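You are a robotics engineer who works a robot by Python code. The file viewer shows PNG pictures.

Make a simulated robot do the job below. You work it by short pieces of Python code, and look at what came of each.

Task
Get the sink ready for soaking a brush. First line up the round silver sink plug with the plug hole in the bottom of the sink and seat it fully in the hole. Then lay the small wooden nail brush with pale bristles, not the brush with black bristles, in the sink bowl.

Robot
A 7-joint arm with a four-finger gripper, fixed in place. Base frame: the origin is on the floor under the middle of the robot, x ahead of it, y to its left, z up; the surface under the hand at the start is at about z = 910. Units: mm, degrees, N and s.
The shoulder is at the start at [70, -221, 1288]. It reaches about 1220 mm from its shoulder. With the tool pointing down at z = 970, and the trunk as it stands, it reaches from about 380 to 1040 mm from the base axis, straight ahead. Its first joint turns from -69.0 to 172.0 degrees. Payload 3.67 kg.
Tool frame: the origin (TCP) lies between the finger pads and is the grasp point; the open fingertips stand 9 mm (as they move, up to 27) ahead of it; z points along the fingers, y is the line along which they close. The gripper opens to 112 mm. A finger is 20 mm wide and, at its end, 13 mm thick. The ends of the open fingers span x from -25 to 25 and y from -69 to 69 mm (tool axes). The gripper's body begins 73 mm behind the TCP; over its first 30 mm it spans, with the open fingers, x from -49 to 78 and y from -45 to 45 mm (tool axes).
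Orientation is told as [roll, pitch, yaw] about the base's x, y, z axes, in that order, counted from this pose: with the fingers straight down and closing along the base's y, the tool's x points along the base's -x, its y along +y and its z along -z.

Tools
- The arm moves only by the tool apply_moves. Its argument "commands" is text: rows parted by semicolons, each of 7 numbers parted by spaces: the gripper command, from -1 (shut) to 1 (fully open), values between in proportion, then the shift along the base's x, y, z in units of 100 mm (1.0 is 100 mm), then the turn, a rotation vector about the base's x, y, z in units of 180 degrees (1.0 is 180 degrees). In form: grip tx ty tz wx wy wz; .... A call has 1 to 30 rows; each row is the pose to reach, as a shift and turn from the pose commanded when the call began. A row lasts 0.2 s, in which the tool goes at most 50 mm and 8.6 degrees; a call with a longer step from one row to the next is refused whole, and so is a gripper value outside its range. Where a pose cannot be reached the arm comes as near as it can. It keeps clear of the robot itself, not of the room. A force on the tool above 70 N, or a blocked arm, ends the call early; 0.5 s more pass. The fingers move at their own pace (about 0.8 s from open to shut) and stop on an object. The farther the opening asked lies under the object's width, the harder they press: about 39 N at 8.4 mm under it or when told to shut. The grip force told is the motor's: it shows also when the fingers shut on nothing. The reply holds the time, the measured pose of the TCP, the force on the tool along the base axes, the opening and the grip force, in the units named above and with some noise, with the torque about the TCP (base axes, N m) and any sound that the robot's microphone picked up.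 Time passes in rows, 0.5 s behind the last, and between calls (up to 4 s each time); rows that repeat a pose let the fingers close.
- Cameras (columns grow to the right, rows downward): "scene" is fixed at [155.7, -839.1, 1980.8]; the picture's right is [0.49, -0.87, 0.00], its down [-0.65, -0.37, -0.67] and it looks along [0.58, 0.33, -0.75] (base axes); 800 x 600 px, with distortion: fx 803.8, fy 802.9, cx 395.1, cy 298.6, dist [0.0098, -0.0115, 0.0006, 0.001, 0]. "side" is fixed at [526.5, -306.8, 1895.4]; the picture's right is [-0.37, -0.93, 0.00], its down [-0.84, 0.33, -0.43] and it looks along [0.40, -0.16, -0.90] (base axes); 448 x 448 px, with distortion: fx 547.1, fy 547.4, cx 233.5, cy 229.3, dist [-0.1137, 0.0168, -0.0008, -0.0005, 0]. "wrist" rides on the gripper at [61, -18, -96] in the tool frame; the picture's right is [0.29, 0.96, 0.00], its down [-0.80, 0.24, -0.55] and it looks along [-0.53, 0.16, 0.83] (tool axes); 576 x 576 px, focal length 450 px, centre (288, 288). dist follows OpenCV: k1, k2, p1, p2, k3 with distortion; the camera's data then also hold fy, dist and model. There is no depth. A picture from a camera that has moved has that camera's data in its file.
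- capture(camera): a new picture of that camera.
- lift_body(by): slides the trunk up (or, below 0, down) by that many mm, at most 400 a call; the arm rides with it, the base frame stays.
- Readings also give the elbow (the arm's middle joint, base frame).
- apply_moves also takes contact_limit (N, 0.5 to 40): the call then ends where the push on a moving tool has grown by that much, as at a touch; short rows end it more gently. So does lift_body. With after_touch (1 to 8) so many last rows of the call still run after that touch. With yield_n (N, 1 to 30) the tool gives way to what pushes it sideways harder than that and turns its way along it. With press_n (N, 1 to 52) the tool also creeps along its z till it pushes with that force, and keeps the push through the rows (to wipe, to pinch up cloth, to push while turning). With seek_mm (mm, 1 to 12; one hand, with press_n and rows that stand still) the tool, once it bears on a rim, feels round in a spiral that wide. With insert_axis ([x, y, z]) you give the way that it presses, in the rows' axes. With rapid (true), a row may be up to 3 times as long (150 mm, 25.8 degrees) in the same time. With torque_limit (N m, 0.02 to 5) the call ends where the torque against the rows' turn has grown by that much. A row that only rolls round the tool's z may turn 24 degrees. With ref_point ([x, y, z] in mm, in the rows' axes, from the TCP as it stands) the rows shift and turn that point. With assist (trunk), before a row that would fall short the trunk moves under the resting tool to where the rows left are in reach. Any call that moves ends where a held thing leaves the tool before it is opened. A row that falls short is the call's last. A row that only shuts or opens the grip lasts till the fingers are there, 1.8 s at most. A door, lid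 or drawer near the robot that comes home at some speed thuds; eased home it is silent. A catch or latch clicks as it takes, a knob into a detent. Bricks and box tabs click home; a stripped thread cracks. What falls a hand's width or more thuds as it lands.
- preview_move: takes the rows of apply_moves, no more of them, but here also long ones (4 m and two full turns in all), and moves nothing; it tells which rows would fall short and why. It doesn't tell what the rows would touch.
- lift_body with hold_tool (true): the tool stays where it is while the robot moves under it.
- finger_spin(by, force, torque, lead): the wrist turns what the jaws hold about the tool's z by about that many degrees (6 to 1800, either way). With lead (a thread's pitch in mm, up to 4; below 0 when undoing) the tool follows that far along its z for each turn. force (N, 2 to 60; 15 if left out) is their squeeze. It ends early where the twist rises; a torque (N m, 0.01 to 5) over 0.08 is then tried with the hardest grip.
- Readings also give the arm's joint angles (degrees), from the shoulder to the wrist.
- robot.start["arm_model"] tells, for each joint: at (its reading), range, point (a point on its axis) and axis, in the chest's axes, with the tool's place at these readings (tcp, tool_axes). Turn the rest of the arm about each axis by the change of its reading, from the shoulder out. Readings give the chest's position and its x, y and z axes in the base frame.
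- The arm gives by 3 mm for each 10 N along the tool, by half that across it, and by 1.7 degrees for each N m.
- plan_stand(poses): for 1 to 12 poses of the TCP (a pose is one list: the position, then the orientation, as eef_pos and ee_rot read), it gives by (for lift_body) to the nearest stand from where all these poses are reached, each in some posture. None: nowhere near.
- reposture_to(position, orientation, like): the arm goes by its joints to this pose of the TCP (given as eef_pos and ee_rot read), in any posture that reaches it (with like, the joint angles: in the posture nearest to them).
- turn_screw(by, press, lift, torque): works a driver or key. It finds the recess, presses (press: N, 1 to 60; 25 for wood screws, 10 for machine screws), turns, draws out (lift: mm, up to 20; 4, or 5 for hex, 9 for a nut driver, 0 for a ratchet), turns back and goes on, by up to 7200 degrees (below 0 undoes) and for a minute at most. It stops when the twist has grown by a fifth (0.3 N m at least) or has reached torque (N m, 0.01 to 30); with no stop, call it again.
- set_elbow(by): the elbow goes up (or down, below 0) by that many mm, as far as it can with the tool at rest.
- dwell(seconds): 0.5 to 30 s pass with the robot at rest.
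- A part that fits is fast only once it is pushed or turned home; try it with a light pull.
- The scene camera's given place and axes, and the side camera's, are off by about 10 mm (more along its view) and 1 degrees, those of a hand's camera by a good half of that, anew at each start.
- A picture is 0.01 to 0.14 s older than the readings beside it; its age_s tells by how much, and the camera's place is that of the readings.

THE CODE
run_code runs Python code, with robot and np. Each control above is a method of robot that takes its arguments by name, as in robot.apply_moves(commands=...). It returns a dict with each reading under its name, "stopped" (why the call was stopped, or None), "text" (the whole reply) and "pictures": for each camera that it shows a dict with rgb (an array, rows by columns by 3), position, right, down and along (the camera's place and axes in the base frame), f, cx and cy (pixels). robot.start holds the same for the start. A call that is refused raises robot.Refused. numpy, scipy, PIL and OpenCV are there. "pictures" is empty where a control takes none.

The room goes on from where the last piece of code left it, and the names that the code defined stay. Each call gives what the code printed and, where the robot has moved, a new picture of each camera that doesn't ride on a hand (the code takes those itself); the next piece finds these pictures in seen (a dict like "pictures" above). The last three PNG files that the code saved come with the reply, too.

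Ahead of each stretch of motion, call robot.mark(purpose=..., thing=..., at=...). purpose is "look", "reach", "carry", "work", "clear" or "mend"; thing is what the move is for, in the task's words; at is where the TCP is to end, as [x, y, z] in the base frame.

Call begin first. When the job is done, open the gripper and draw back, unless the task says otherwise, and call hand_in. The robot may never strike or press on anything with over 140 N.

Request:
begin()

```text
The code runs in /workdir/runs/start0.
clock: 0.0
eef_pos: [535.5, 45.1, 1229.0]
ee_rot: [0.0, -0.1, 0.1]
ft_force: [0.5, 0.4, 0.2]
ft_torque: [0.0, -0.01, 0.0]
opening: 112.2
grip_force: 0.0
joint angles: [137.0, 21.5, 60.6, 120.5, 126.4, 64.4, -101.2]
elbow: [419.9, -382.1, 1637.1]
trunk travel left (down, up): [-736.0, 104.0]
chest position: [0.4, -0.0, 1288.8]
chest axes: [[1.0, -0.0002, -0.0002], [0.0002, 1.0, 0.0003], [0.0002, -0.0003, 1.0]]
at 0 s; pictures: scene, side
```

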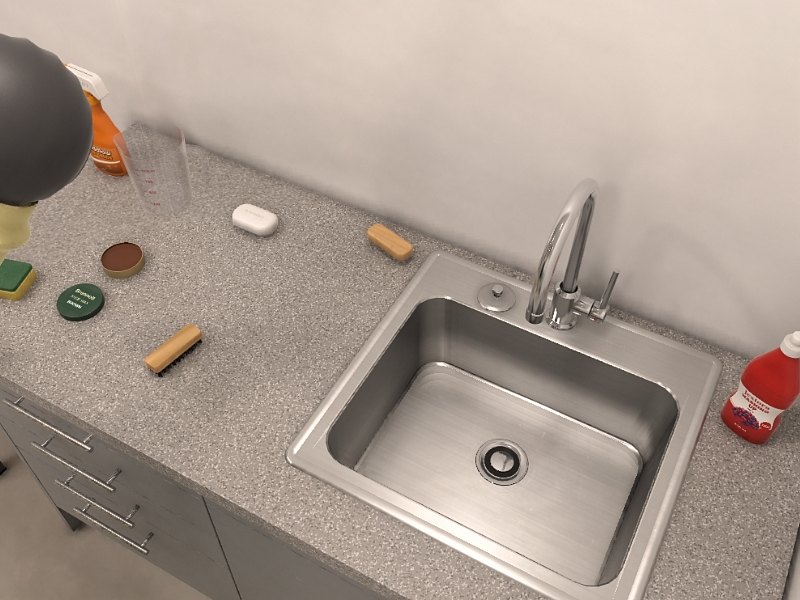

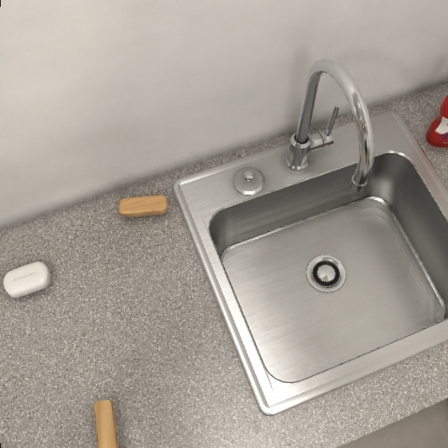

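```python
import numpy as np, cv2
from PIL import Image
print(robot.start.keys())
print(robot.start['arm_model'])
P=robot.start['pictures']
for k,v in P.items():
    print(k,{a:b for a,b in v.items() if a!='rgb'})
def crop(p,box,name,s=6):
    im=Image.fromarray(p['rgb']).crop(box)
    im=im.resize((im.width*s,im.height*s),Image.BICUBIC); im.save(name)
crop(P['scene'],(350,200,540,340),'a.png',5)
crop(P['side'],(105,140,295,260),'b.png',5)
w=robot.capture(camera='wrist')
print(w['text'])
print({a:b for a,b in w['pictures']['wrist'].items() if a!='rgb'})
Image.fromarray(w['pictures']['wrist']['rgb']).save('c.png')
```

```text
dict_keys(['stopped', 'text', 'clock', 'eef_pos', 'ee_rot', 'ft_force', 'ft_torque', 'opening', 'grip_force', 'joint angles', 'elbow', 'trunk travel left (down, up)', 'chest position', 'chest axes', 'pictures', 'arm_model'])
{'at': [136.97, 21.5, 60.64, 120.46, 126.39, 64.4, -101.19], 'range': [[-66.0, 170.0], [-23.0, 147.0], [-147.0, 147.0], [2.0, 144.0], [-164.0, 164.0], [-115.0, 115.0], [-172.0, 172.0]], 'point': [[69.8, -135.8, 0.1], [69.8, -221.1, 0.2], [168.8, -278.3, 106.3], [421.0, -381.9, 350.2], [478.5, -242.6, 303.4], [535.7, 46.2, 162.4], [535.7, 46.2, 107.4]], 'axis': [[0.0, -1.0, 0.0003], [0.7311, -0.0002, -0.6822], [0.6348, -0.3663, 0.6804], [-0.5146, 0.4564, 0.7258], [0.1751, 0.8846, -0.4321], [-0.981, 0.1941, -0.0002], [0.0002, -0.0001, -1.0]], 'slides': [False, False, False, False, False, False, False], 'tcp': [535.7, 46.1, -59.1], 'tool_axes': [[-1.0, 0.0, -0.0002], [0.0, 1.0, -0.0001], [0.0002, -0.0001, -1.0]]}
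scene {'position': array([ 155.7, -839.1, 1980.8]), 'right': array([ 0.4915, -0.8709,  0.    ]), 'down': array([-0.6502, -0.367 , -0.6652]), 'along': array([ 0.5793,  0.3269, -0.7466]), 'f': 803.8, 'cx': 395.1, 'cy': 298.6, 'fy': 802.9, 'dist': array([ 0.0098, -0.0115,  0.0006,  0.001 ,  0.    ]), 'model': 'radial', 'age_s': 0.084}
wrist {'position': array([ 475.5,   27. , 1326. ]), 'right': array([-2.877e-01,  9.577e-01, -8.000e-04]), 'down': array([0.7971, 0.2401, 0.554 ]), 'along': array([ 0.5307,  0.1588, -0.8325]), 'f': 449.5, 'cx': 288.0, 'cy': 288.0, 'age_s': 0.041}
side {'position': array([ 526.5, -306.8, 1895.4]), 'right': array([-0.3692, -0.9293,  0.    ]), 'down': array([-0.8374,  0.3327, -0.4337]), 'along': array([ 0.4031, -0.1602, -0.901 ]), 'f': 547.1, 'cx': 233.5, 'cy': 229.3, 'fy': 547.4, 'dist': array([-0.1137,  0.0168, -0.0008, -0.0005,  0.    ]), 'model': 'radial', 'age_s': 0.106}
taken
{'position': array([ 475.5,   27. , 1326. ]), 'right': array([-2.877e-01,  9.577e-01, -8.000e-04]), 'down': array([0.7971, 0.2401, 0.554 ]), 'along': array([ 0.5307,  0.1588, -0.8325]), 'f': 449.5, 'cx': 288.0, 'cy': 288.0, 'age_s': 0.041}
at 0 s; pictures: a.png, b.png, c.png
```

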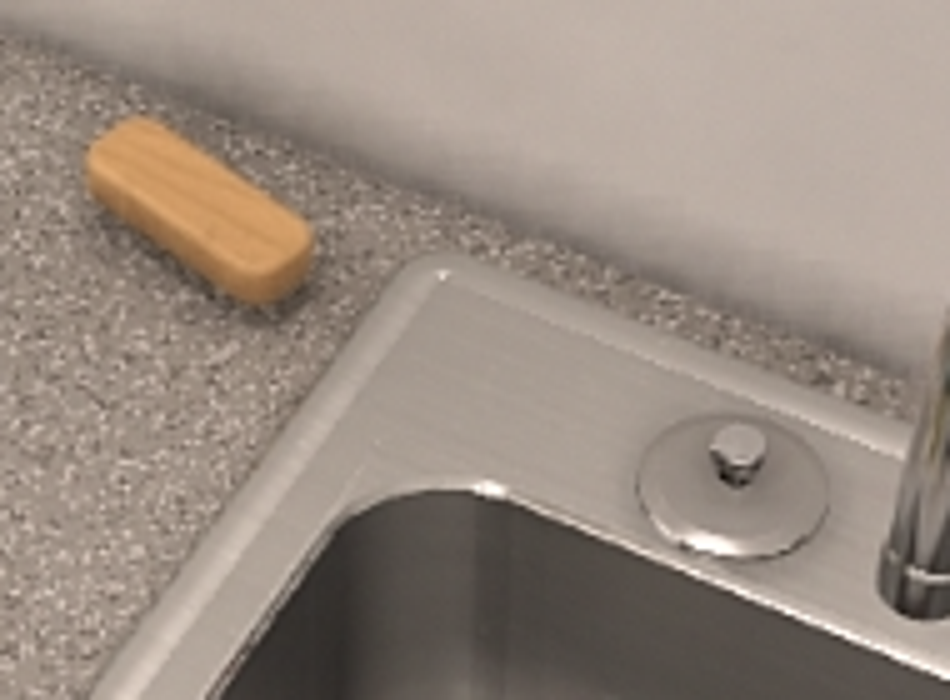

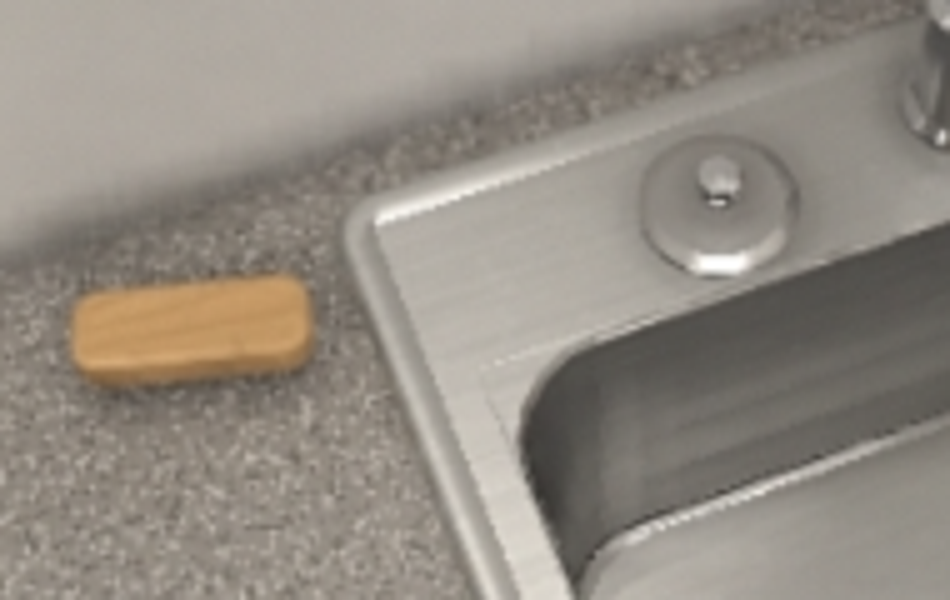

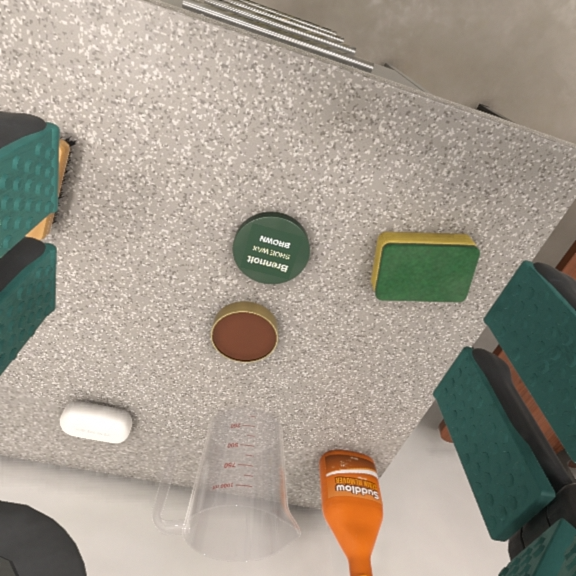

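```python
from scipy.spatial.transform import Rotation as Rot
def K(p): return np.array([[p['f'],0,p['cx']],[0,p.get('fy',p['f']),p['cy']],[0,0,1.]])
def Rm(p): return np.array([p['right'],p['down'],p['along']],float)
def ray(p,uv):
    d=np.array(p.get('dist',np.zeros(5)),float)
    n=cv2.undistortPoints(np.array([[uv]],float),K(p),d)[0,0]
    v=Rm(p).T@np.array([n[0],n[1],1.]); return np.array(p['position'],float),v/np.linalg.norm(v)
def onz(p,uv,z):
    o,v=ray(p,uv); return o+v*(z-o[2])/v[2]
def proj(p,X):
    X=np.atleast_2d(np.array(X,float)); c=(Rm(p)@(X-p['position']).T).T
    d=np.array(p.get('dist',np.zeros(5)),float)
    return cv2.projectPoints(c,np.zeros(3),np.zeros(3),K(p),d)[0][:,0]
def tri(obs):
    A=np.zeros((3,3));b=np.zeros(3);rs=[ray(p,uv) for p,uv in obs]
    for o,v in rs:
        M=np.eye(3)-np.outer(v,v);A+=M;b+=M@o
    X=np.linalg.solve(A,b)
    return X.round(1),[round(float(np.linalg.norm(np.cross(X-o,v))),1) for o,v in rs]
np.set_printoptions(suppress=True,precision=2)
S,D=P['scene'],P['side']
W0=w['pictures']['wrist']
pts={'knob':((350+738/5-.5,200+441/5-.5),(105+719/5-.5,140+173/5-.5)),
'disc':((350+733/5-.5,200+487/5-.5),(105+719/5-.5,140+205/5-.5)),
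'brush':((350+200/5-.5,200+192/5-.5),(105+192/5-.5,140+320/5-.5)),
'drain':((501.5,461.5),(325.5,273)),
'corner':((350+443/5-.5,200+274/5-.5),(105+378/5-.5,140+222/5-.5)),
'soap':((255,217),(26,277)),
'spout':((534,319),(360,183)),
'taptop':((589,183),(324,65)),
'lever':((616,273),(337,108)),
'frontcorner':((291,457),(270,408)),
}
for k,(a,b) in pts.items(): print(k,tri([(S,a),(D,b)]),onz(S,a,912),onz(D,b,912))
print(tri([(S,(255,217)),(W0,(96,423))]),tri([(S,(80,300)),(W0,(271,249))]),tri([(S,(122,256)),(W0,(244,336))]))
crop(S,(455,420,550,505),'a.png',8)
crop(D,(290,238,360,308),'b.png',10)
crop(S,(465,160,645,345),'c.png',5)
```

```text
knob (array([1034.6, -539.8,  983.9]), [0.2, 0.2]) [1098.29 -518.23  912.  ] [1074.43 -557.99  912.  ]
disc (array([1034. , -540.2,  961.1]), [0.6, 0.6]) [1077.09 -525.99  912.  ] [1060.01 -552.05  912.  ]
brush (array([1041.3, -328.6,  995. ]), [0.6, 0.6]) [1115.1  -285.41  912.  ] [1089.4  -330.88  912.  ]
drain (array([ 851.9, -652.2,  783. ]), [0.2, 0.2]) [ 777.17 -672.46  912.  ] [ 814.   -612.05  912.  ]
corner (array([1071.3, -410.5,  968.2]), [0.5, 0.5]) [1121.46 -386.57  912.  ] [1104.9  -417.07  912.  ]
soap (array([978.6, -84.9, 987.2]), [3.6, 3.6]) [1036.76  -26.75  912.  ] [1019.71  -68.27  912.  ]
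spout (array([ 862.2, -656.8, 1148.3]), [0.2, 0.2]) [1062.37 -605.01  912.  ] [ 968.54 -767.66  912.  ]
taptop (array([1019.5, -651.6, 1265.2]), [4.1, 4.1]) [1454.99 -560.12  912.  ] [1288.28 -840.2   912.  ]
lever (array([1044.7, -717.1, 1099.3]), [3.1, 3.1]) [1238.54 -692.32  912.  ] [1162.36 -810.92  912.  ]
frontcorner (array([ 615.5, -407.6,  945.9]), [3.3, 3.3]) [ 627.49 -391.82  912.  ] [ 621.56 -413.17  912.  ]
(array([986.5, -70.4, 957.5]), [10.5, 10.5]) (array([676.5,  69.5, 961. ]), [4.5, 4.5]) (array([784.4,  71.2, 966.5]), [7.4, 7.4])
at 0 s; pictures: a.png, b.png, c.png
```

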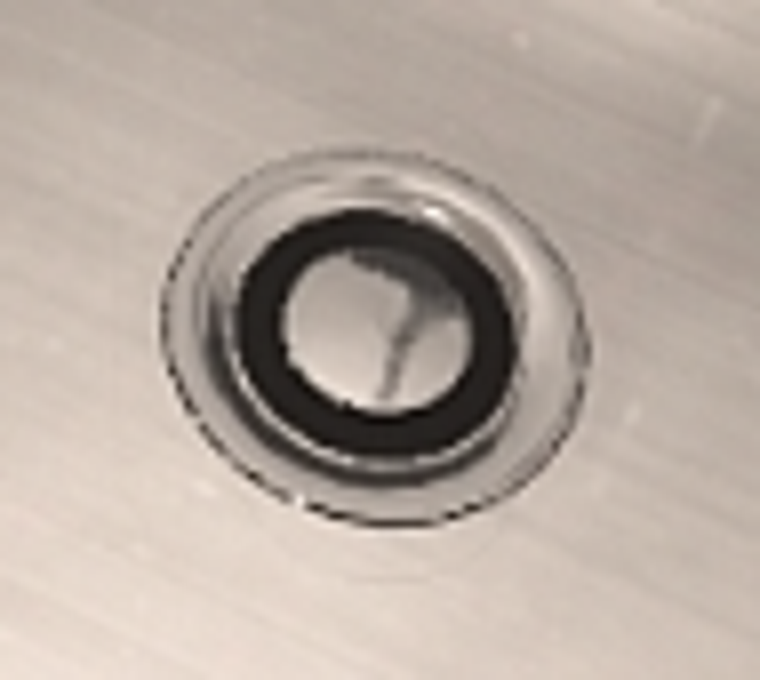

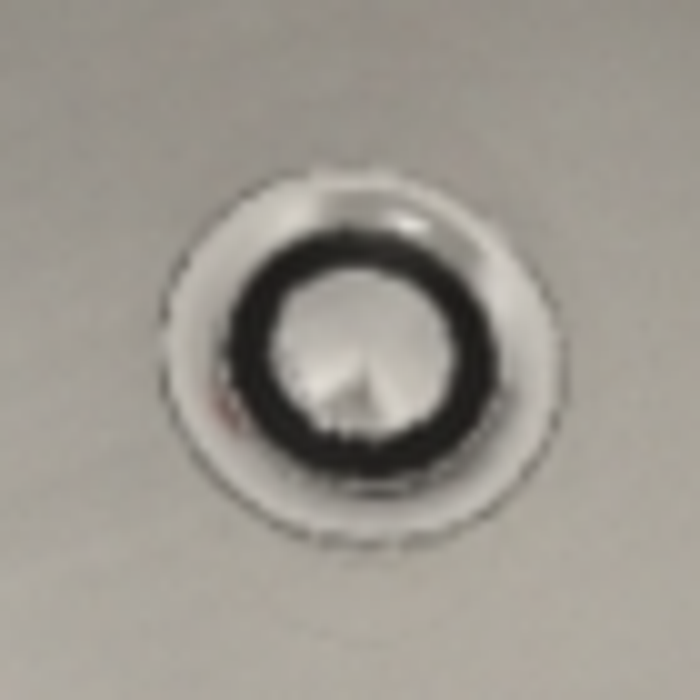

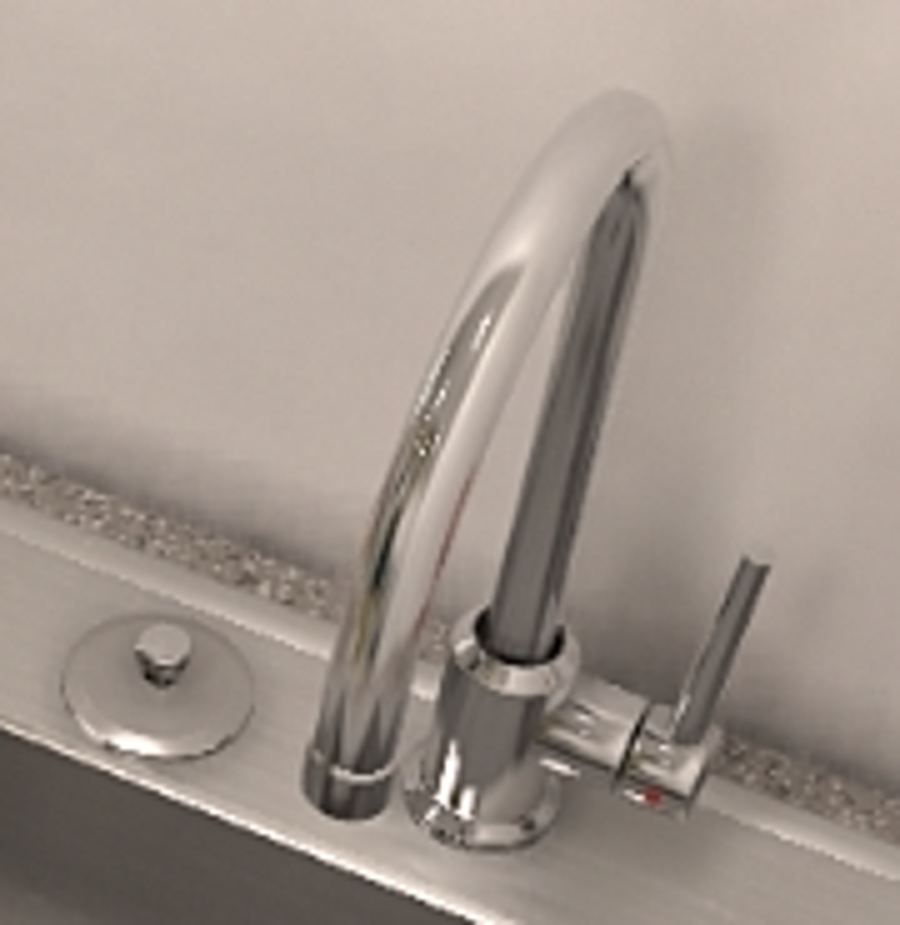

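```python
def rect(p,z,x0,x1,y0,y1,s=1.0):
    # rows: x decreasing, cols: y decreasing
    xs=np.arange(x1,x0,-1/s); ys=np.arange(y1,y0,-1/s)
    X,Y=np.meshgrid(xs,ys,indexing='ij')
    Pw=np.stack([X,Y,np.full_like(X,z)],-1).reshape(-1,3)
    c=(Pw-p['position'])@Rm(p).T
    x=c[:,0]/c[:,2];y=c[:,1]/c[:,2]
    k1,k2,p1,p2,k3=p.get('dist',np.zeros(5));r2=x*x+y*y
    g=1+k1*r2+k2*r2*r2
    u=p['f']*(x*g+2*p1*x*y+p2*(r2+2*x*x))+p['cx']; v=p.get('fy',p['f'])*(y*g+p1*(r2+2*y*y)+2*p2*x*y)+p['cy']
    u[c[:,2]<=0]=-10
    return cv2.remap(p['rgb'],u.reshape(X.shape).astype('f4'),v.reshape(X.shape).astype('f4'),cv2.INTER_CUBIC)
for n,p in zip('abc',(S,D,W0)):
    Image.fromarray(rect(p,910,450,1250,-1100,350,0.8)).save(n+'.png')
```

```text
at 0 s; pictures: a.png, b.png, c.png
```

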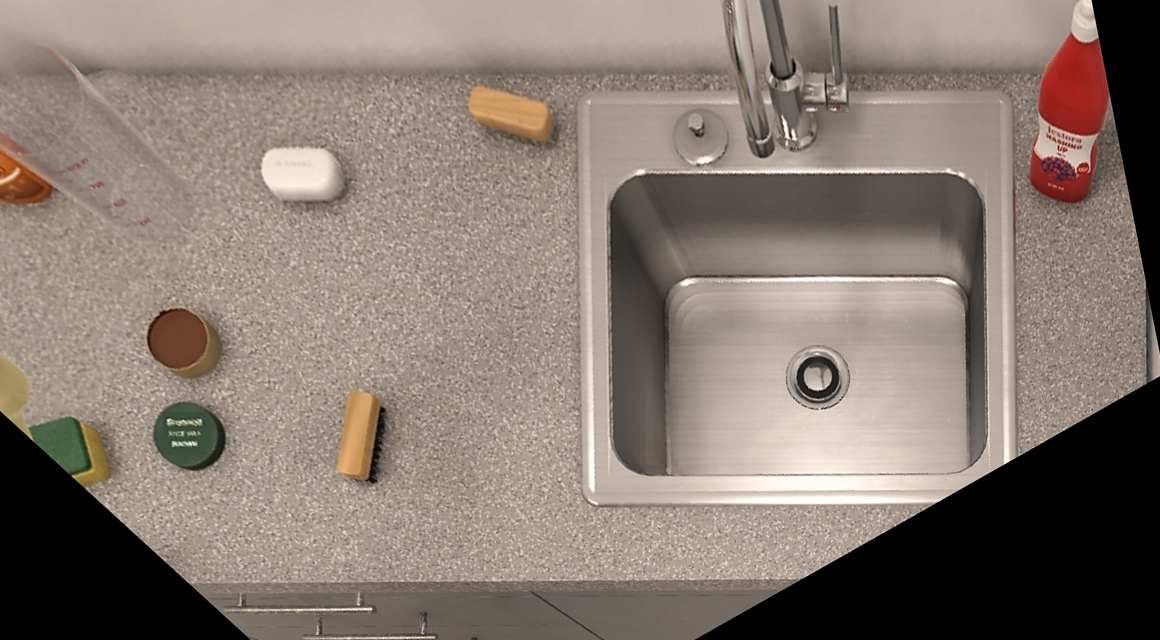

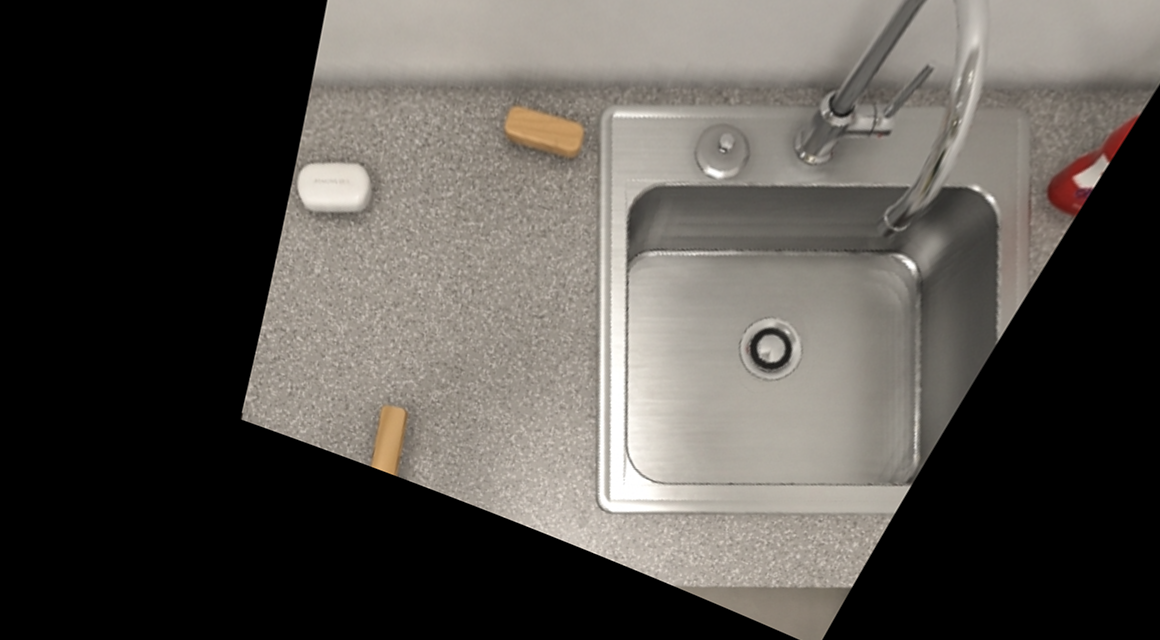

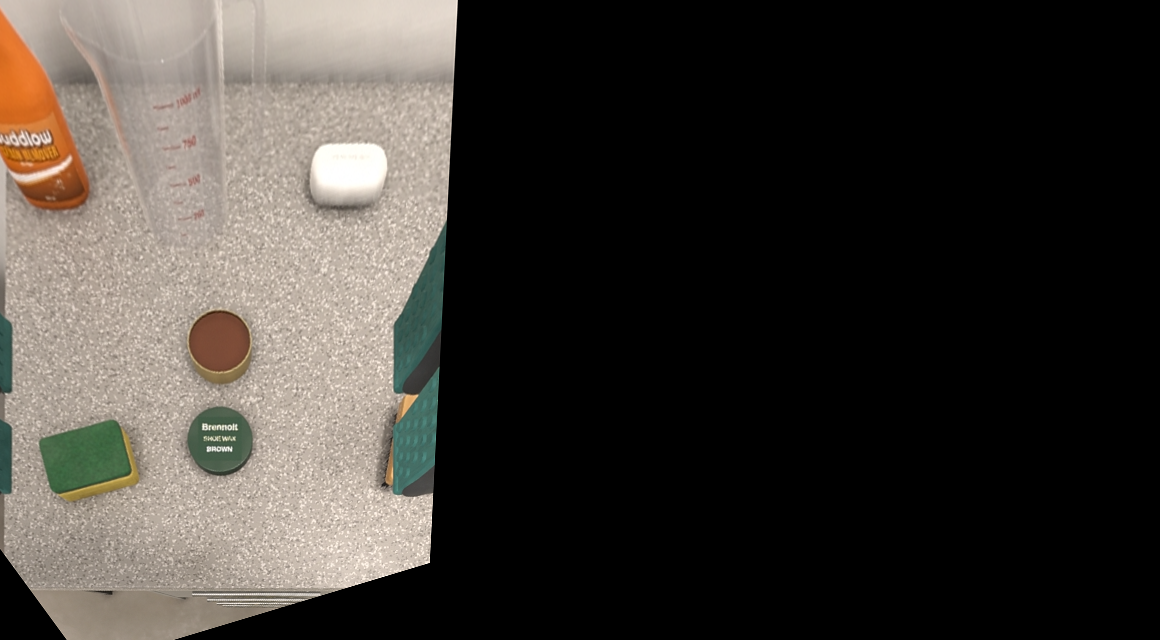

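```python
def gray(im,sig=1.0):
    g=cv2.cvtColor(im,cv2.COLOR_RGB2GRAY).astype('f4')
    return cv2.GaussianBlur(g,(0,0),sig)-cv2.GaussianBlur(g,(0,0),5)
def match(pa,pb,z,box,half=30,srch=55,step=40,thr=0.4,ok=None,s=1.0):
    x0,x1,y0,y1=box
    m=half+srch+2
    X0,X1,Y0,Y1=x0-m,x1+m,y0-m,y1+m
    ra=rect(pa,z,X0,X1,Y0,Y1);rb=rect(pb,z,X0,X1,Y0,Y1)
    A=gray(ra);B=gray(rb);out=[]
    for x in np.arange(x0,x1+1,step):
        for y in np.arange(y0,y1+1,step):
            if ok and not ok(x,y): continue
            r=int(X1-x);c=int(Y1-y)
            pat=ra[r-half:r+half+1,c-half:c+half+1].astype('f4')
            if (pat.sum(-1)==0).any(): continue
            lo=cv2.GaussianBlur(pat,(0,0),4)
            if lo.reshape(-1,3).std(0).max()>9: continue
            T=A[r-half:r+half+1,c-half:c+half+1]
            if T.std()<2: continue
            R=cv2.matchTemplate(B[r-half-srch:r+half+srch+1,c-half-srch:c+half+srch+1],T,cv2.TM_CCOEFF_NORMED)
            i,j=np.unravel_index(R.argmax(),R.shape)
            if R[i,j]<thr or min(i,j)==0 or max(i,j)==R.shape[0]-1: continue
            di=.5*(R[i-1,j]-R[i+1,j])/(R[i-1,j]-2*R[i,j]+R[i+1,j]);dj=.5*(R[i,j-1]-R[i,j+1])/(R[i,j-1]-2*R[i,j]+R[i,j+1])
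            dx=-(i+di-srch);dy=-(j+dj-srch)
            out.append((proj(pa,[x,y,z])[0],proj(pb,[x+dx,y+dy,z])[0],(x,y,dx,dy,R[i,j])))
    return out
okS=lambda x,y: not (590<x<1165 and -950<y<-340)
mSD=match(S,D,910,(560,1120,-760,-40),ok=okS)
mSW=match(S,W0,910,(560,1120,-200,320),ok=okS)
mDW=match(D,W0,910,(720,1120,-240,40),ok=okS,step=20)
for m in (mSD,mSW,mDW):
    print(len(m)); print(np.array([k[2] for k in m])[::max(1,len(m)//12)])
```

```text
90
[[ 560.   -600.    -10.    -13.51    0.86]
 [ 560.   -160.     28.03   15.79    0.93]
 [ 640.   -280.     -7.31  -19.9     0.44]
 [ 680.    -40.    -41.88   33.      0.58]
 [ 760.   -280.     -9.33  -21.98    0.88]
 [ 800.   -200.     -9.18  -24.24    0.85]
 [ 840.   -240.    -10.3   -24.36    0.84]
 [ 880.   -280.    -11.23  -24.24    0.86]
 [ 920.   -320.    -12.16  -24.39    0.83]
 [ 920.    -40.     -9.87  -29.71    0.79]
 [ 960.    -80.    -10.85  -29.71    0.82]
 [1040.   -280.    -13.72  -27.46    0.81]
 [1080.   -120.    -13.24  -31.32    0.8 ]]
98
[[ 560.   -200.     11.17  -41.01    0.49]
 [ 600.      0.     -7.21  -31.05    0.92]
 [ 680.   -200.     35.06  -47.99    0.6 ]
 [ 760.    200.     -6.6   -36.67    0.83]
 [ 800.    280.     -6.49  -38.96    0.85]
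 [ 840.    280.     -6.92  -39.86    0.86]
 [ 880.    280.     -7.49  -40.85    0.84]
 [ 920.    120.     -8.25  -39.46    0.82]
 [ 960.      0.     -8.8   -39.14    0.82]
 [ 960.    320.     -8.12  -43.39    0.81]
 [1040.    120.     -9.4   -42.      0.6 ]
 [1080.    280.     -9.74  -45.9     0.51]
 [1120.    160.    -10.08  -44.3     0.46]]
104
[[ 720.   -240.     48.16   -9.99    0.41]
 [ 760.   -100.     -0.62   -8.21    0.8 ]
 [ 780.    -80.     -0.41   -8.01    0.91]
 [ 800.    -80.     -0.17   -8.1     0.93]
 [ 820.   -100.      0.11   -8.27    0.82]
 [ 840.    -80.      0.32   -8.25    0.89]
 [ 860.    -60.      0.47   -7.94    0.88]
 [ 880.    -40.      0.62   -7.55    0.86]
 [ 920.   -240.     37.87  -19.98    0.65]
 [ 940.   -160.      2.31   -9.54    0.51]
 [ 960.   -160.      2.53   -9.81    0.64]
 [1040.   -240.     42.07  -25.99    0.81]
 [1100.   -160.      4.09  -10.11    0.91]]
at 0 s; pictures: none, as the robot has not moved
```

```python
from scipy.optimize import least_squares
def corr(p,q):
    R=Rm(p); u,_,vt=np.linalg.svd(R);R=u@vt
    R2=Rot.from_rotvec(np.radians(q[3:6])).as_matrix()@R
    n=dict(p);n['position']=np.array(p['position'])+R.T@q[:3];n['right'],n['down'],n['along']=R2
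    return n
def rays(p,uv):
    d=np.array(p.get('dist',np.zeros(5)),float)
    n=cv2.undistortPoints(np.array(uv,float).reshape(-1,1,2),K(p),d)[:,0]
    v=np.c_[n,np.ones(len(n))]@Rm(p); return v
def onzs(p,uv,z):
    v=rays(p,uv);o=np.array(p['position']);return o+v*((z-o[2])/v[:,2])[:,None]
def clean(m):
    a=np.array([k[2] for k in m]);H,inl=cv2.findHomography(a[:,:2],a[:,:2]+a[:,2:4],cv2.RANSAC,1.0)
    return [k for k,i in zip(m,inl.ravel()) if i]
pairs=[('S',S,'D',D,clean(mSD)),('S',S,'W',W0,clean(mSW)),('D',D,'W',W0,clean(mDW))]
print([len(p[4]) for p in pairs])
idx={'S':0,'D':6,'W':12}
def res(q):
    z=q[18];r=[]
    for a,pa,b,pb,m in pairs:
        A=onzs(corr(pa,q[idx[a]:idx[a]+6]),[k[0] for k in m],z);B=onzs(corr(pb,q[idx[b]:idx[b]+6]),[k[1] for k in m],z)
        r.append(((A-B)[:,:2]/0.4).ravel())
    sg=np.array([6,6,10,.6,.6,.6]*2+[3,3,5,.35,.35,.35])
    r.append(q[:18]/sg); r.append([(z-910)/4])
    return np.concatenate(r)
sol=least_squares(res,np.r_[np.zeros(18),910]);q=sol.x
print(q[:18].reshape(3,6),q[18],np.sqrt((sol.fun**2).mean()))
Sc,Dc=corr(S,q[:6]),corr(D,q[6:12])
for k,(a,b) in pts.items(): print(k,tri([(Sc,a),(Dc,b)]))
for uv in [(300,188),(440,240),(700,341)]: print('wall',onz(Sc,uv,q[18]))
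```

```text
[78, 95, 85]
[[-1.77  1.86  0.28  0.74 -0.6  -0.36]
 [ 0.07 -6.26 -0.5   0.49 -0.12  0.28]
 [ 0.52 -1.62  3.45  0.04 -0.36 -0.02]] 912.734009035662 0.2402676462287644
knob (array([1053.5, -550.5,  941.4]), [0.5, 0.5])
disc (array([1052.8, -551. ,  917.6]), [0.1, 0.1])
brush (array([1064.7, -330.7,  946.9]), [0.2, 0.2])
drain (array([ 859.3, -666.5,  741.4]), [0.0, 0.0])
corner (array([1094.8, -416.3,  920.1]), [0.3, 0.3])
soap (array([1003.4,  -74.4,  932.8]), [0.3, 0.3])
spout (array([ 871.3, -669.3, 1121.2]), [2.3, 2.3])
taptop (array([1036.4, -664.3, 1237.7]), [1.3, 1.3])
lever (array([1062.1, -732.9, 1064.9]), [0.9, 0.9])
frontcorner (array([ 615.7, -413.9,  917.5]), [2.1, 2.1])
wall [1131.99  -89.18  912.73]
wall [1136.02 -399.57  912.73]
wall [1132.72 -889.49  912.73]
at 0 s; pictures: none, as the robot has not moved
```

```python
R0=np.diag([-1.,1,-1])
def Rtool(rpy): return Rot.from_euler('xyz',rpy,degrees=True).as_matrix()@R0
def rpy_of(R): return Rot.from_matrix(R@R0).as_euler('xyz',degrees=True)
def rectplane(p,o,e1,e2,a0,a1,b0,b1,s):
    a=np.arange(a0,a1,1/s);b=np.arange(b0,b1,1/s);A,B=np.meshgrid(a,b)
    Pw=o+A[...,None]*e1+B[...,None]*e2
    c=(Pw-p['position'])@Rm(p).T
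    u=p['f']*c[...,0]/c[...,2]+p['cx'];v=p['f']*c[...,1]/c[...,2]+p['cy']
    return cv2.remap(p['rgb'],u.astype('f4'),v.astype('f4'),cv2.INTER_CUBIC)
Rt=Rtool(robot.start['ee_rot']);t=np.array(robot.start['eef_pos'])
print(Rt.T@(W0['position']-t), Rm(W0)@Rt)
ims=[]
for sy in (56,-56):
    im=rectplane(W0,t+Rt[:,1]*sy,Rt[:,0],Rt[:,2],-40,40,-50,30,6).copy()
    for a in range(-40,40,10): cv2.line(im,((a+40)*6,0),((a+40)*6,480),(255,255,0) if a else (255,0,0),1)
    for b in range(-50,30,10): cv2.line(im,(0,(b+50)*6),(480,(b+50)*6),(255,255,0) if b else (255,0,0),1)
    ims.append(im)
Image.fromarray(np.hstack(ims)).save('a.png')
# averaged pictures for detail
def avg(cam,n=8):
    ps=[robot.capture(camera=cam)['pictures'][cam] for _ in range(n)]
    p=dict(ps[0]);p['rgb']=np.mean([x['rgb'].astype('f4') for x in ps],0).round().astype('u1')
    for k in ('position','right','down','along'): p[k]=np.mean([x[k] for x in ps],0)
    return p
Sa=avg('scene');Da=avg('side')
a=Image.fromarray(Sa['rgb']).crop((470,272,524,322)).resize((648,600),Image.LANCZOS)
b=Image.fromarray(Da['rgb']).crop((227,160,271,200)).resize((660,600),Image.LANCZOS)
Image.fromarray(np.hstack([a,b])).save('b.png')
for pitch in (0,-10,-13,-16,-20,-25):
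    for yaw in (0,-18):
        print(pitch,yaw,robot.plan_stand(poses=[[1050,-550,952,0,pitch,yaw]])['text'])
```

```text
[ 59.86 -18.   -97.1 ] [[ 0.29  0.96  0.  ]
 [-0.8   0.24 -0.55]
 [-0.53  0.16  0.83]]
0 0 by: None
0 -18 by: None
-10 0 by: None
-10 -18 by: None
-13 0 by: None
-13 -18 by: None
-16 0 by: None
-16 -18 by: None
-20 0 by: None
-20 -18 by: None
-25 0 by: -100.0
-25 -18 by: -100.0
at 0 s; pictures: scene, side, a.png, b.png
```

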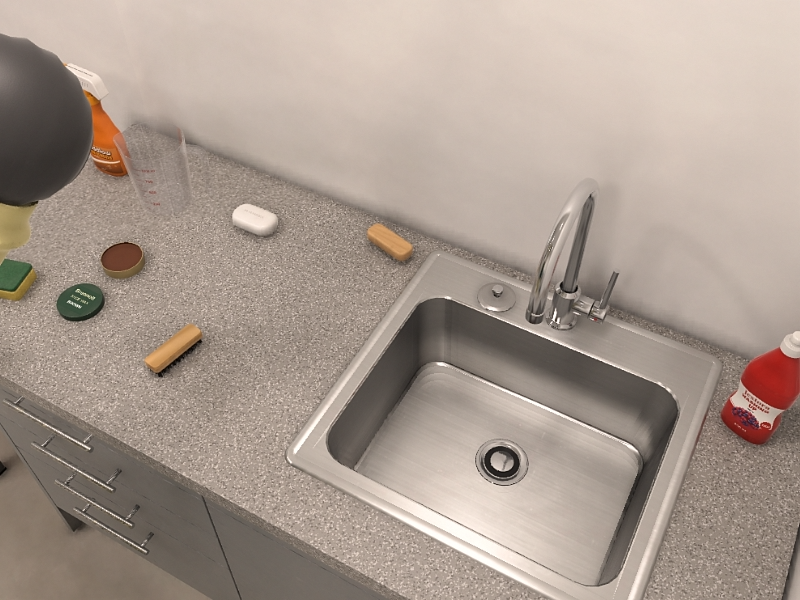

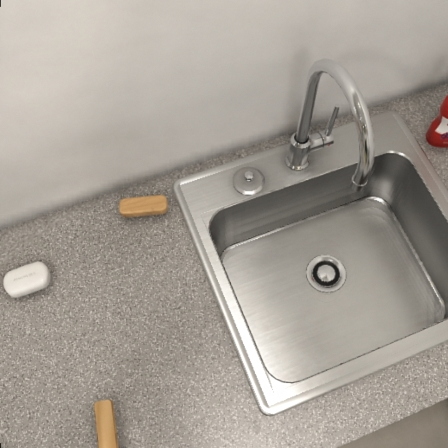

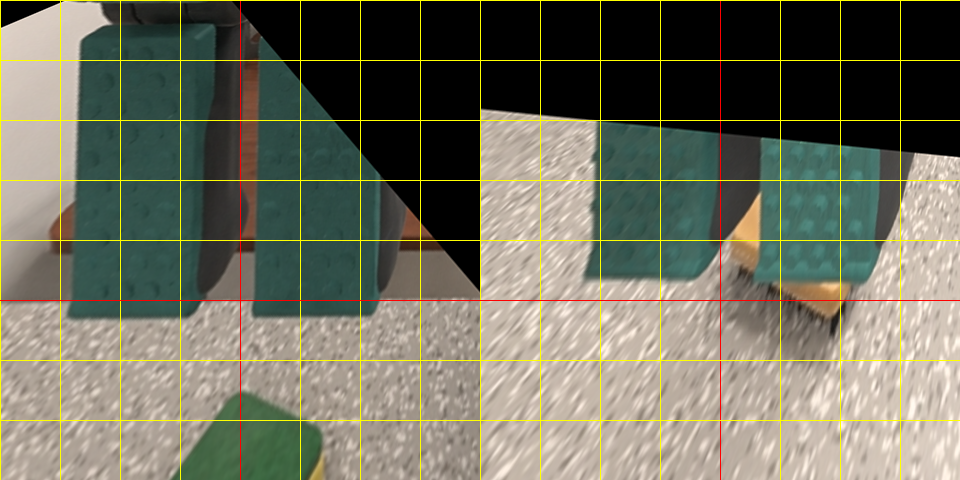

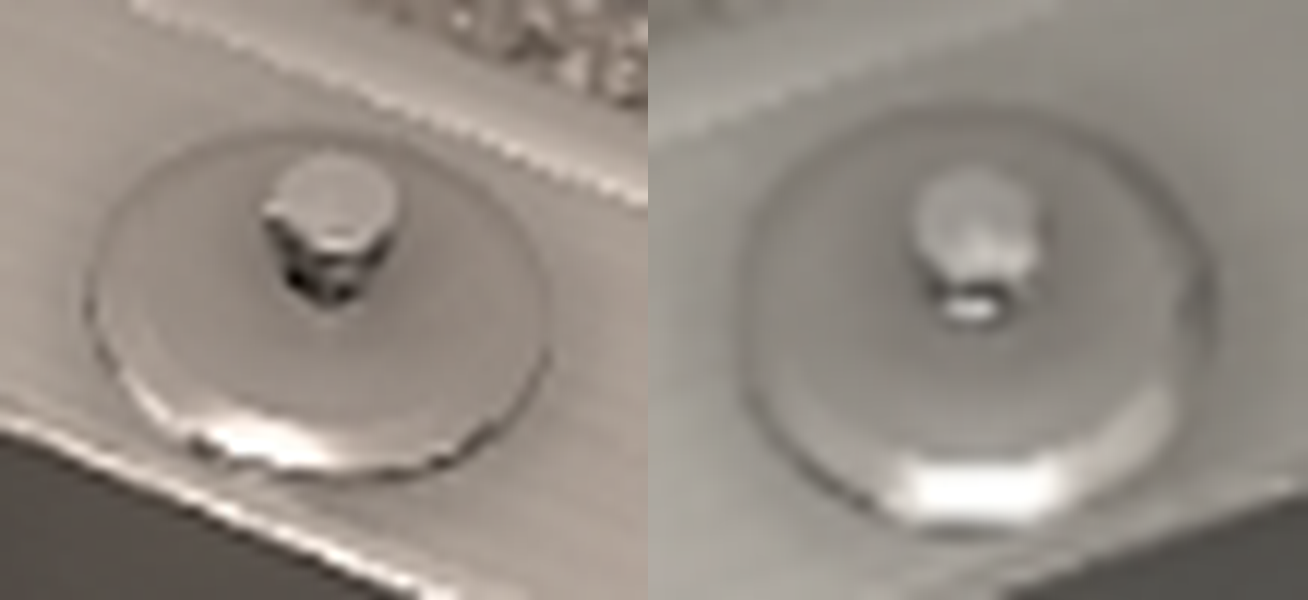

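```python
AM=robot.start['arm_model']
def fk(qd,chest):
    R=np.eye(3);T=np.zeros(3);pts_=[]
    for i in range(7):
        p=np.array(AM['point'][i]);a=np.array(AM['axis'][i]);a=a/np.linalg.norm(a)
        pts_.append(R@p+T+chest)
        Ri=Rot.from_rotvec(a*np.radians(qd[i]-AM['at'][i])).as_matrix()
        T=T+R@(p-Ri@p);R=R@Ri
    return R@np.array(AM['tcp'])+T+chest,R@np.array(AM['tool_axes']).T,np.array(pts_)
for e in (2,5,10,15,20,25,30,40):
    qq=list(AM['at']);qq[3]=e;_,_,pp=fk(qq,np.zeros(3));print(e,np.linalg.norm(pp[5]-pp[1]).round(1))
cur=dict(p=np.array([535.7,46.1,1229.5]),R=Rtool([0,0,0]))
def row(g,p,R,base=None):
    b=base or cur
    d=(np.array(p)-b['p'])/100;w=Rot.from_matrix(R@b['R'].T).as_rotvec()/np.pi
    return ' '.join('%.5f'%x for x in [g,*d,*w])
for pitch in (-18,-20,-22,-25,-28,-32):
    R=Rtool([0,pitch,-18]);tip=np.array([1053,-550.5,928.]);p=tip-R@np.array([0,0,25.])
    wr=p-R[:,2]*221.5
    print(pitch,p,np.linalg.norm(wr-[70,-221,1289]).round(),np.linalg.norm((wr-[70,-221,1289])[:2]).round(),robot.preview_move(commands=row(0,p,R))['text'])
```

```text
2 1001.0
5 1002.2
10 1002.5
15 1000.9
20 997.5
25 992.1
30 984.8
40 964.7
-18 [1045.65 -548.11  951.78] 969.0 961.0 every row is in reach
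-20 [1044.87 -547.86  951.49] 961.0 952.0 every row is in reach
-22 [1044.09 -547.61  951.18] 954.0 944.0 every row is in reach
-25 [1042.95 -547.24  950.66] 943.0 933.0 every row is in reach
-28 [1041.84 -546.87  950.07] 932.0 921.0 every row is in reach
-32 [1040.4  -546.41  949.2 ] 919.0 906.0 every row is in reach
at 0 s; pictures: scene, side
```

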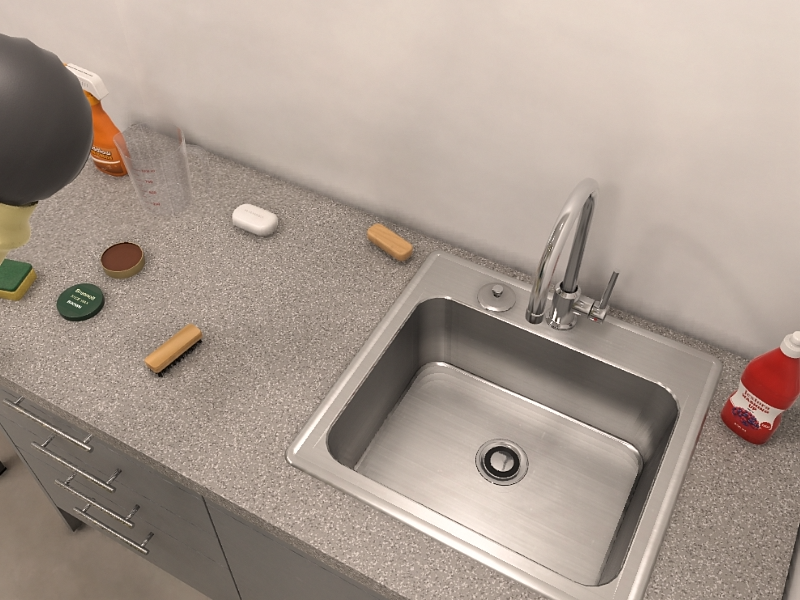

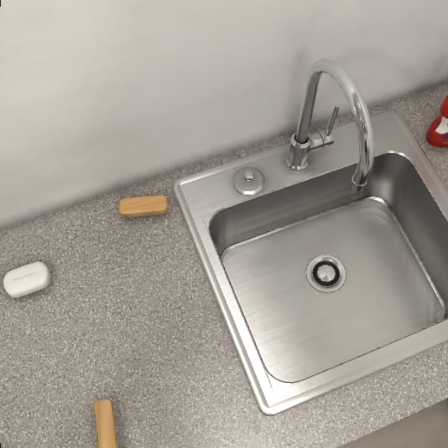

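```python
for pitch in (-8,-10,-12,-14,-16):
    R=Rtool([0,pitch,-18]);tip=np.array([1053,-550.5,928.]);p=tip-R@np.array([0,0,25.])
    wr=p-R[:,2]*221.5
    p2=np.array([859,-666.5,750.])-R@np.array([0,0,25.])
    rows=[row(0,p+[-25,8,80],R),row(0,p,R),row(0,p+[0,0,30],R),row(0,[870,-540,960],R),row(0,[850,-560,820],R),row(0,p2+[0,0,30],R),row(0,p2,R)]
    print(pitch,p,np.linalg.norm(wr-[70,-221,1289]).round(),np.linalg.norm(p2-R[:,2]*221.5-[70,-221,1289]).round(),robot.preview_move(commands=';'.join(rows))['text'])
# tap shape, on the plane through its axis
for uv in [(299,160),(303,130),(309,100),(315,72),(324,65),(338,75),(352,95),(363,120),(367,145),(365,168),(360,183)]:
    o,v=ray(Dc,uv);print(uv,o+v*(-667-o[1])/v[1])
for n,uv in dict(bl=(211,225),lf=(250,352),fr=(360,358),bk=(300,183),rt=(430,205)).items(): print(n,onz(Dc,uv,915))
for uv in [(75,298),(82,365),(308,342),(300,275)]: print(onz(Dc,(105+uv[0]/5-.5,140+uv[1]/5-.5),946))
```

```text
-8 [1049.69 -549.42  952.76] 1009.0 921.0 would fall short: row 2, 3 (row 2: joint 7 at its end (1 is at the shoulder); short by 22.0 mm and 0.0 degrees; another posture of the arm reaches the last pose; with assist the robot looks for a place from which the rows are in reach)
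-10 [1048.87 -549.16  952.62] 1001.0 914.0 every row is in reach
-12 [1048.06 -548.89  952.45] 993.0 906.0 every row is in reach
-14 [1047.25 -548.63  952.26] 985.0 899.0 every row is in reach
-16 [1046.45 -548.37  952.03] 977.0 892.0 every row is in reach
(299, 160) [1055.98 -667.    925.55]
(303, 130) [1063.15 -667.   1023.4 ]
(309, 100) [1062.86 -667.   1115.8 ]
(315, 72) [1061.36 -667.   1191.75]
(324, 65) [1040.06 -667.   1230.98]
(338, 75) [ 998.21 -667.   1252.25]
(352, 95) [ 953.17 -667.   1256.49]
(363, 120) [ 912.89 -667.   1245.54]
(367, 145) [ 886.54 -667.   1216.51]
(365, 168) [ 872.33 -667.   1172.33]
(360, 183) [ 869.85 -667.   1129.58]
bl [ 986.32 -443.66  915.  ]
lf [ 722.19 -420.08  915.  ]
fr [ 637.78 -601.18  915.  ]
bk [1009.66 -649.43  915.  ]
rt [ 864.77 -880.22  915.  ]
[1091.57 -290.11  946.  ]
[1061.83 -284.29  946.  ]
[1038.98 -370.3   946.  ]
[1068.62 -376.81  946.  ]
at 0 s; pictures: scene, side
```

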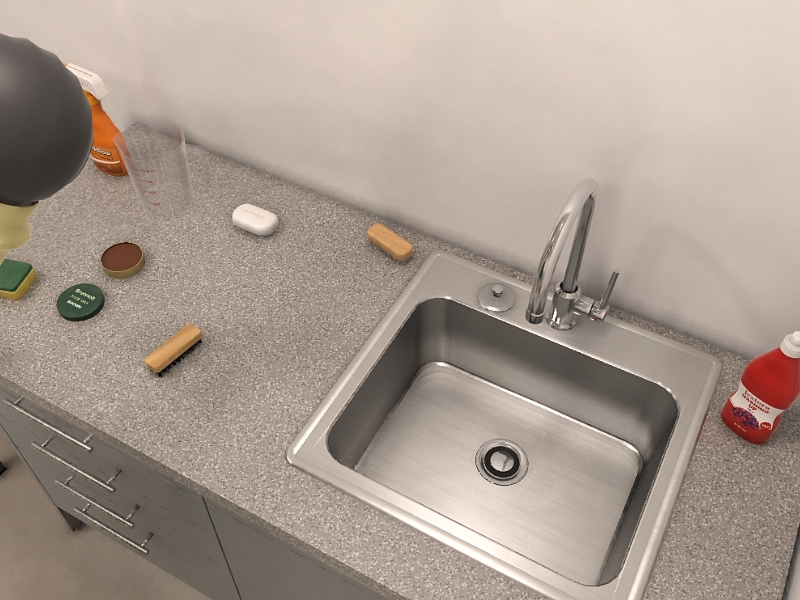

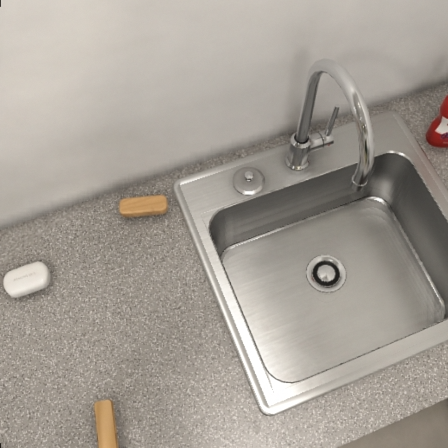

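```python
from scipy.interpolate import CubicSpline, PchipInterpolator
from scipy.spatial.transform import Slerp
def G(mm): return float(np.clip(2*mm/112-1,-1,1))
cur['g']=1.0
def bez(C,n=400):
    C=np.array(C,float);t=np.linspace(0,1,n)[:,None,None];Q=np.repeat(C[None],n,0)
    while Q.shape[1]>1: Q=Q[:,:-1]*(1-t)+Q[:,1:]*t
    return Q[:,0]
def plan(ctrl,R=None,g=None,vmax=42,curve=None,nmin=2):
    R=cur['R'] if R is None else R; g=cur['g'] if g is None else g
    C=bez([cur['p']]+list(ctrl)) if curve is None else curve
    s=np.r_[0,np.cumsum(np.linalg.norm(np.diff(C,axis=0),axis=1))];L=s[-1]
    ang=np.degrees(Rot.from_matrix(R@cur['R'].T).magnitude())
    for n in range(nmin,31):
        v=np.minimum(np.minimum(np.arange(1,n+1),np.arange(n,0,-1)),3.0);v/=v.sum()
        if v.max()*L<=vmax and v.max()*ang<=7: break
    u=np.minimum(np.cumsum(v),1);sl=Slerp([0,1],Rot.from_matrix([cur['R'],R]))
    return [(cur['g']+(g-cur['g'])*min(1,a*1.3),np.array([np.interp(a*L,s,C[:,k]) for k in range(3)]),sl(a).as_matrix()) for a in u]
def txt(pl): return ';'.join(row(*x) for x in pl)
def run(pl,**kw):
    r=robot.apply_moves(commands=txt(pl),**kw)
    if r['stopped'] or 'press_n' in kw: cur.update(p=np.array(r['eef_pos'],float),g=pl[-1][0])
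    else: cur.update(g=pl[-1][0],p=pl[-1][1],R=pl[-1][2])
    print(r['text']);return r
ws=[robot.capture(camera='wrist')['pictures']['wrist'] for _ in range(5)]
print(np.array([np.r_[x['position'],x['along']*100] for x in ws]))
Rg=Rtool([0,-15,-18])
pA=np.array([915,-470,1085.])
pl=plan([[720,-250,1200],pA],Rg,G(50))
print(len(pl),robot.preview_move(commands=txt(pl))['text'])
robot.mark(purpose='reach',thing='round silver sink plug',at=[1047,-548,955])
r=run(pl)
print(r['pictures'].keys())
W1=avg('wrist',4);Image.fromarray(W1['rgb']).resize((1152,1152),Image.BICUBIC).save('a.png')
```

```text
[[ 475.5    27.   1326.     53.07   15.88  -83.25]
 [ 475.5    27.   1326.     53.07   15.88  -83.25]
 [ 475.5    27.   1326.     53.07   15.88  -83.25]
 [ 475.5    27.   1326.     53.07   15.88  -83.25]
 [ 475.5    27.   1326.     53.07   15.88  -83.25]]
18 every row is in reach
clock: 4.8
eef_pos: [915.7, -469.1, 1083.9]
ee_rot: [0.1, -14.7, -17.9]
ft_force: [0.1, 0.0, 0.2]
ft_torque: [-0.02, -0.04, 0.0]
opening: 48.8
grip_force: 0.0
joint angles: [118.7, 45.0, 42.0, 77.6, 106.4, 58.5, -138.2]
elbow: [418.9, -570.7, 1448.1]
joints allow a turn about the tool's z of: [340.0, -30.0]
trunk travel left (down, up): [-736.0, 104.0]
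chest position: [0.7, -0.5, 1288.3]
chest axes: [[1.0, 0.0, -0.0004], [0.0, 1.0, 0.0006], [0.0004, -0.0006, 1.0]]
dict_keys([])
at 5 s; pictures: scene, side, a.png
```

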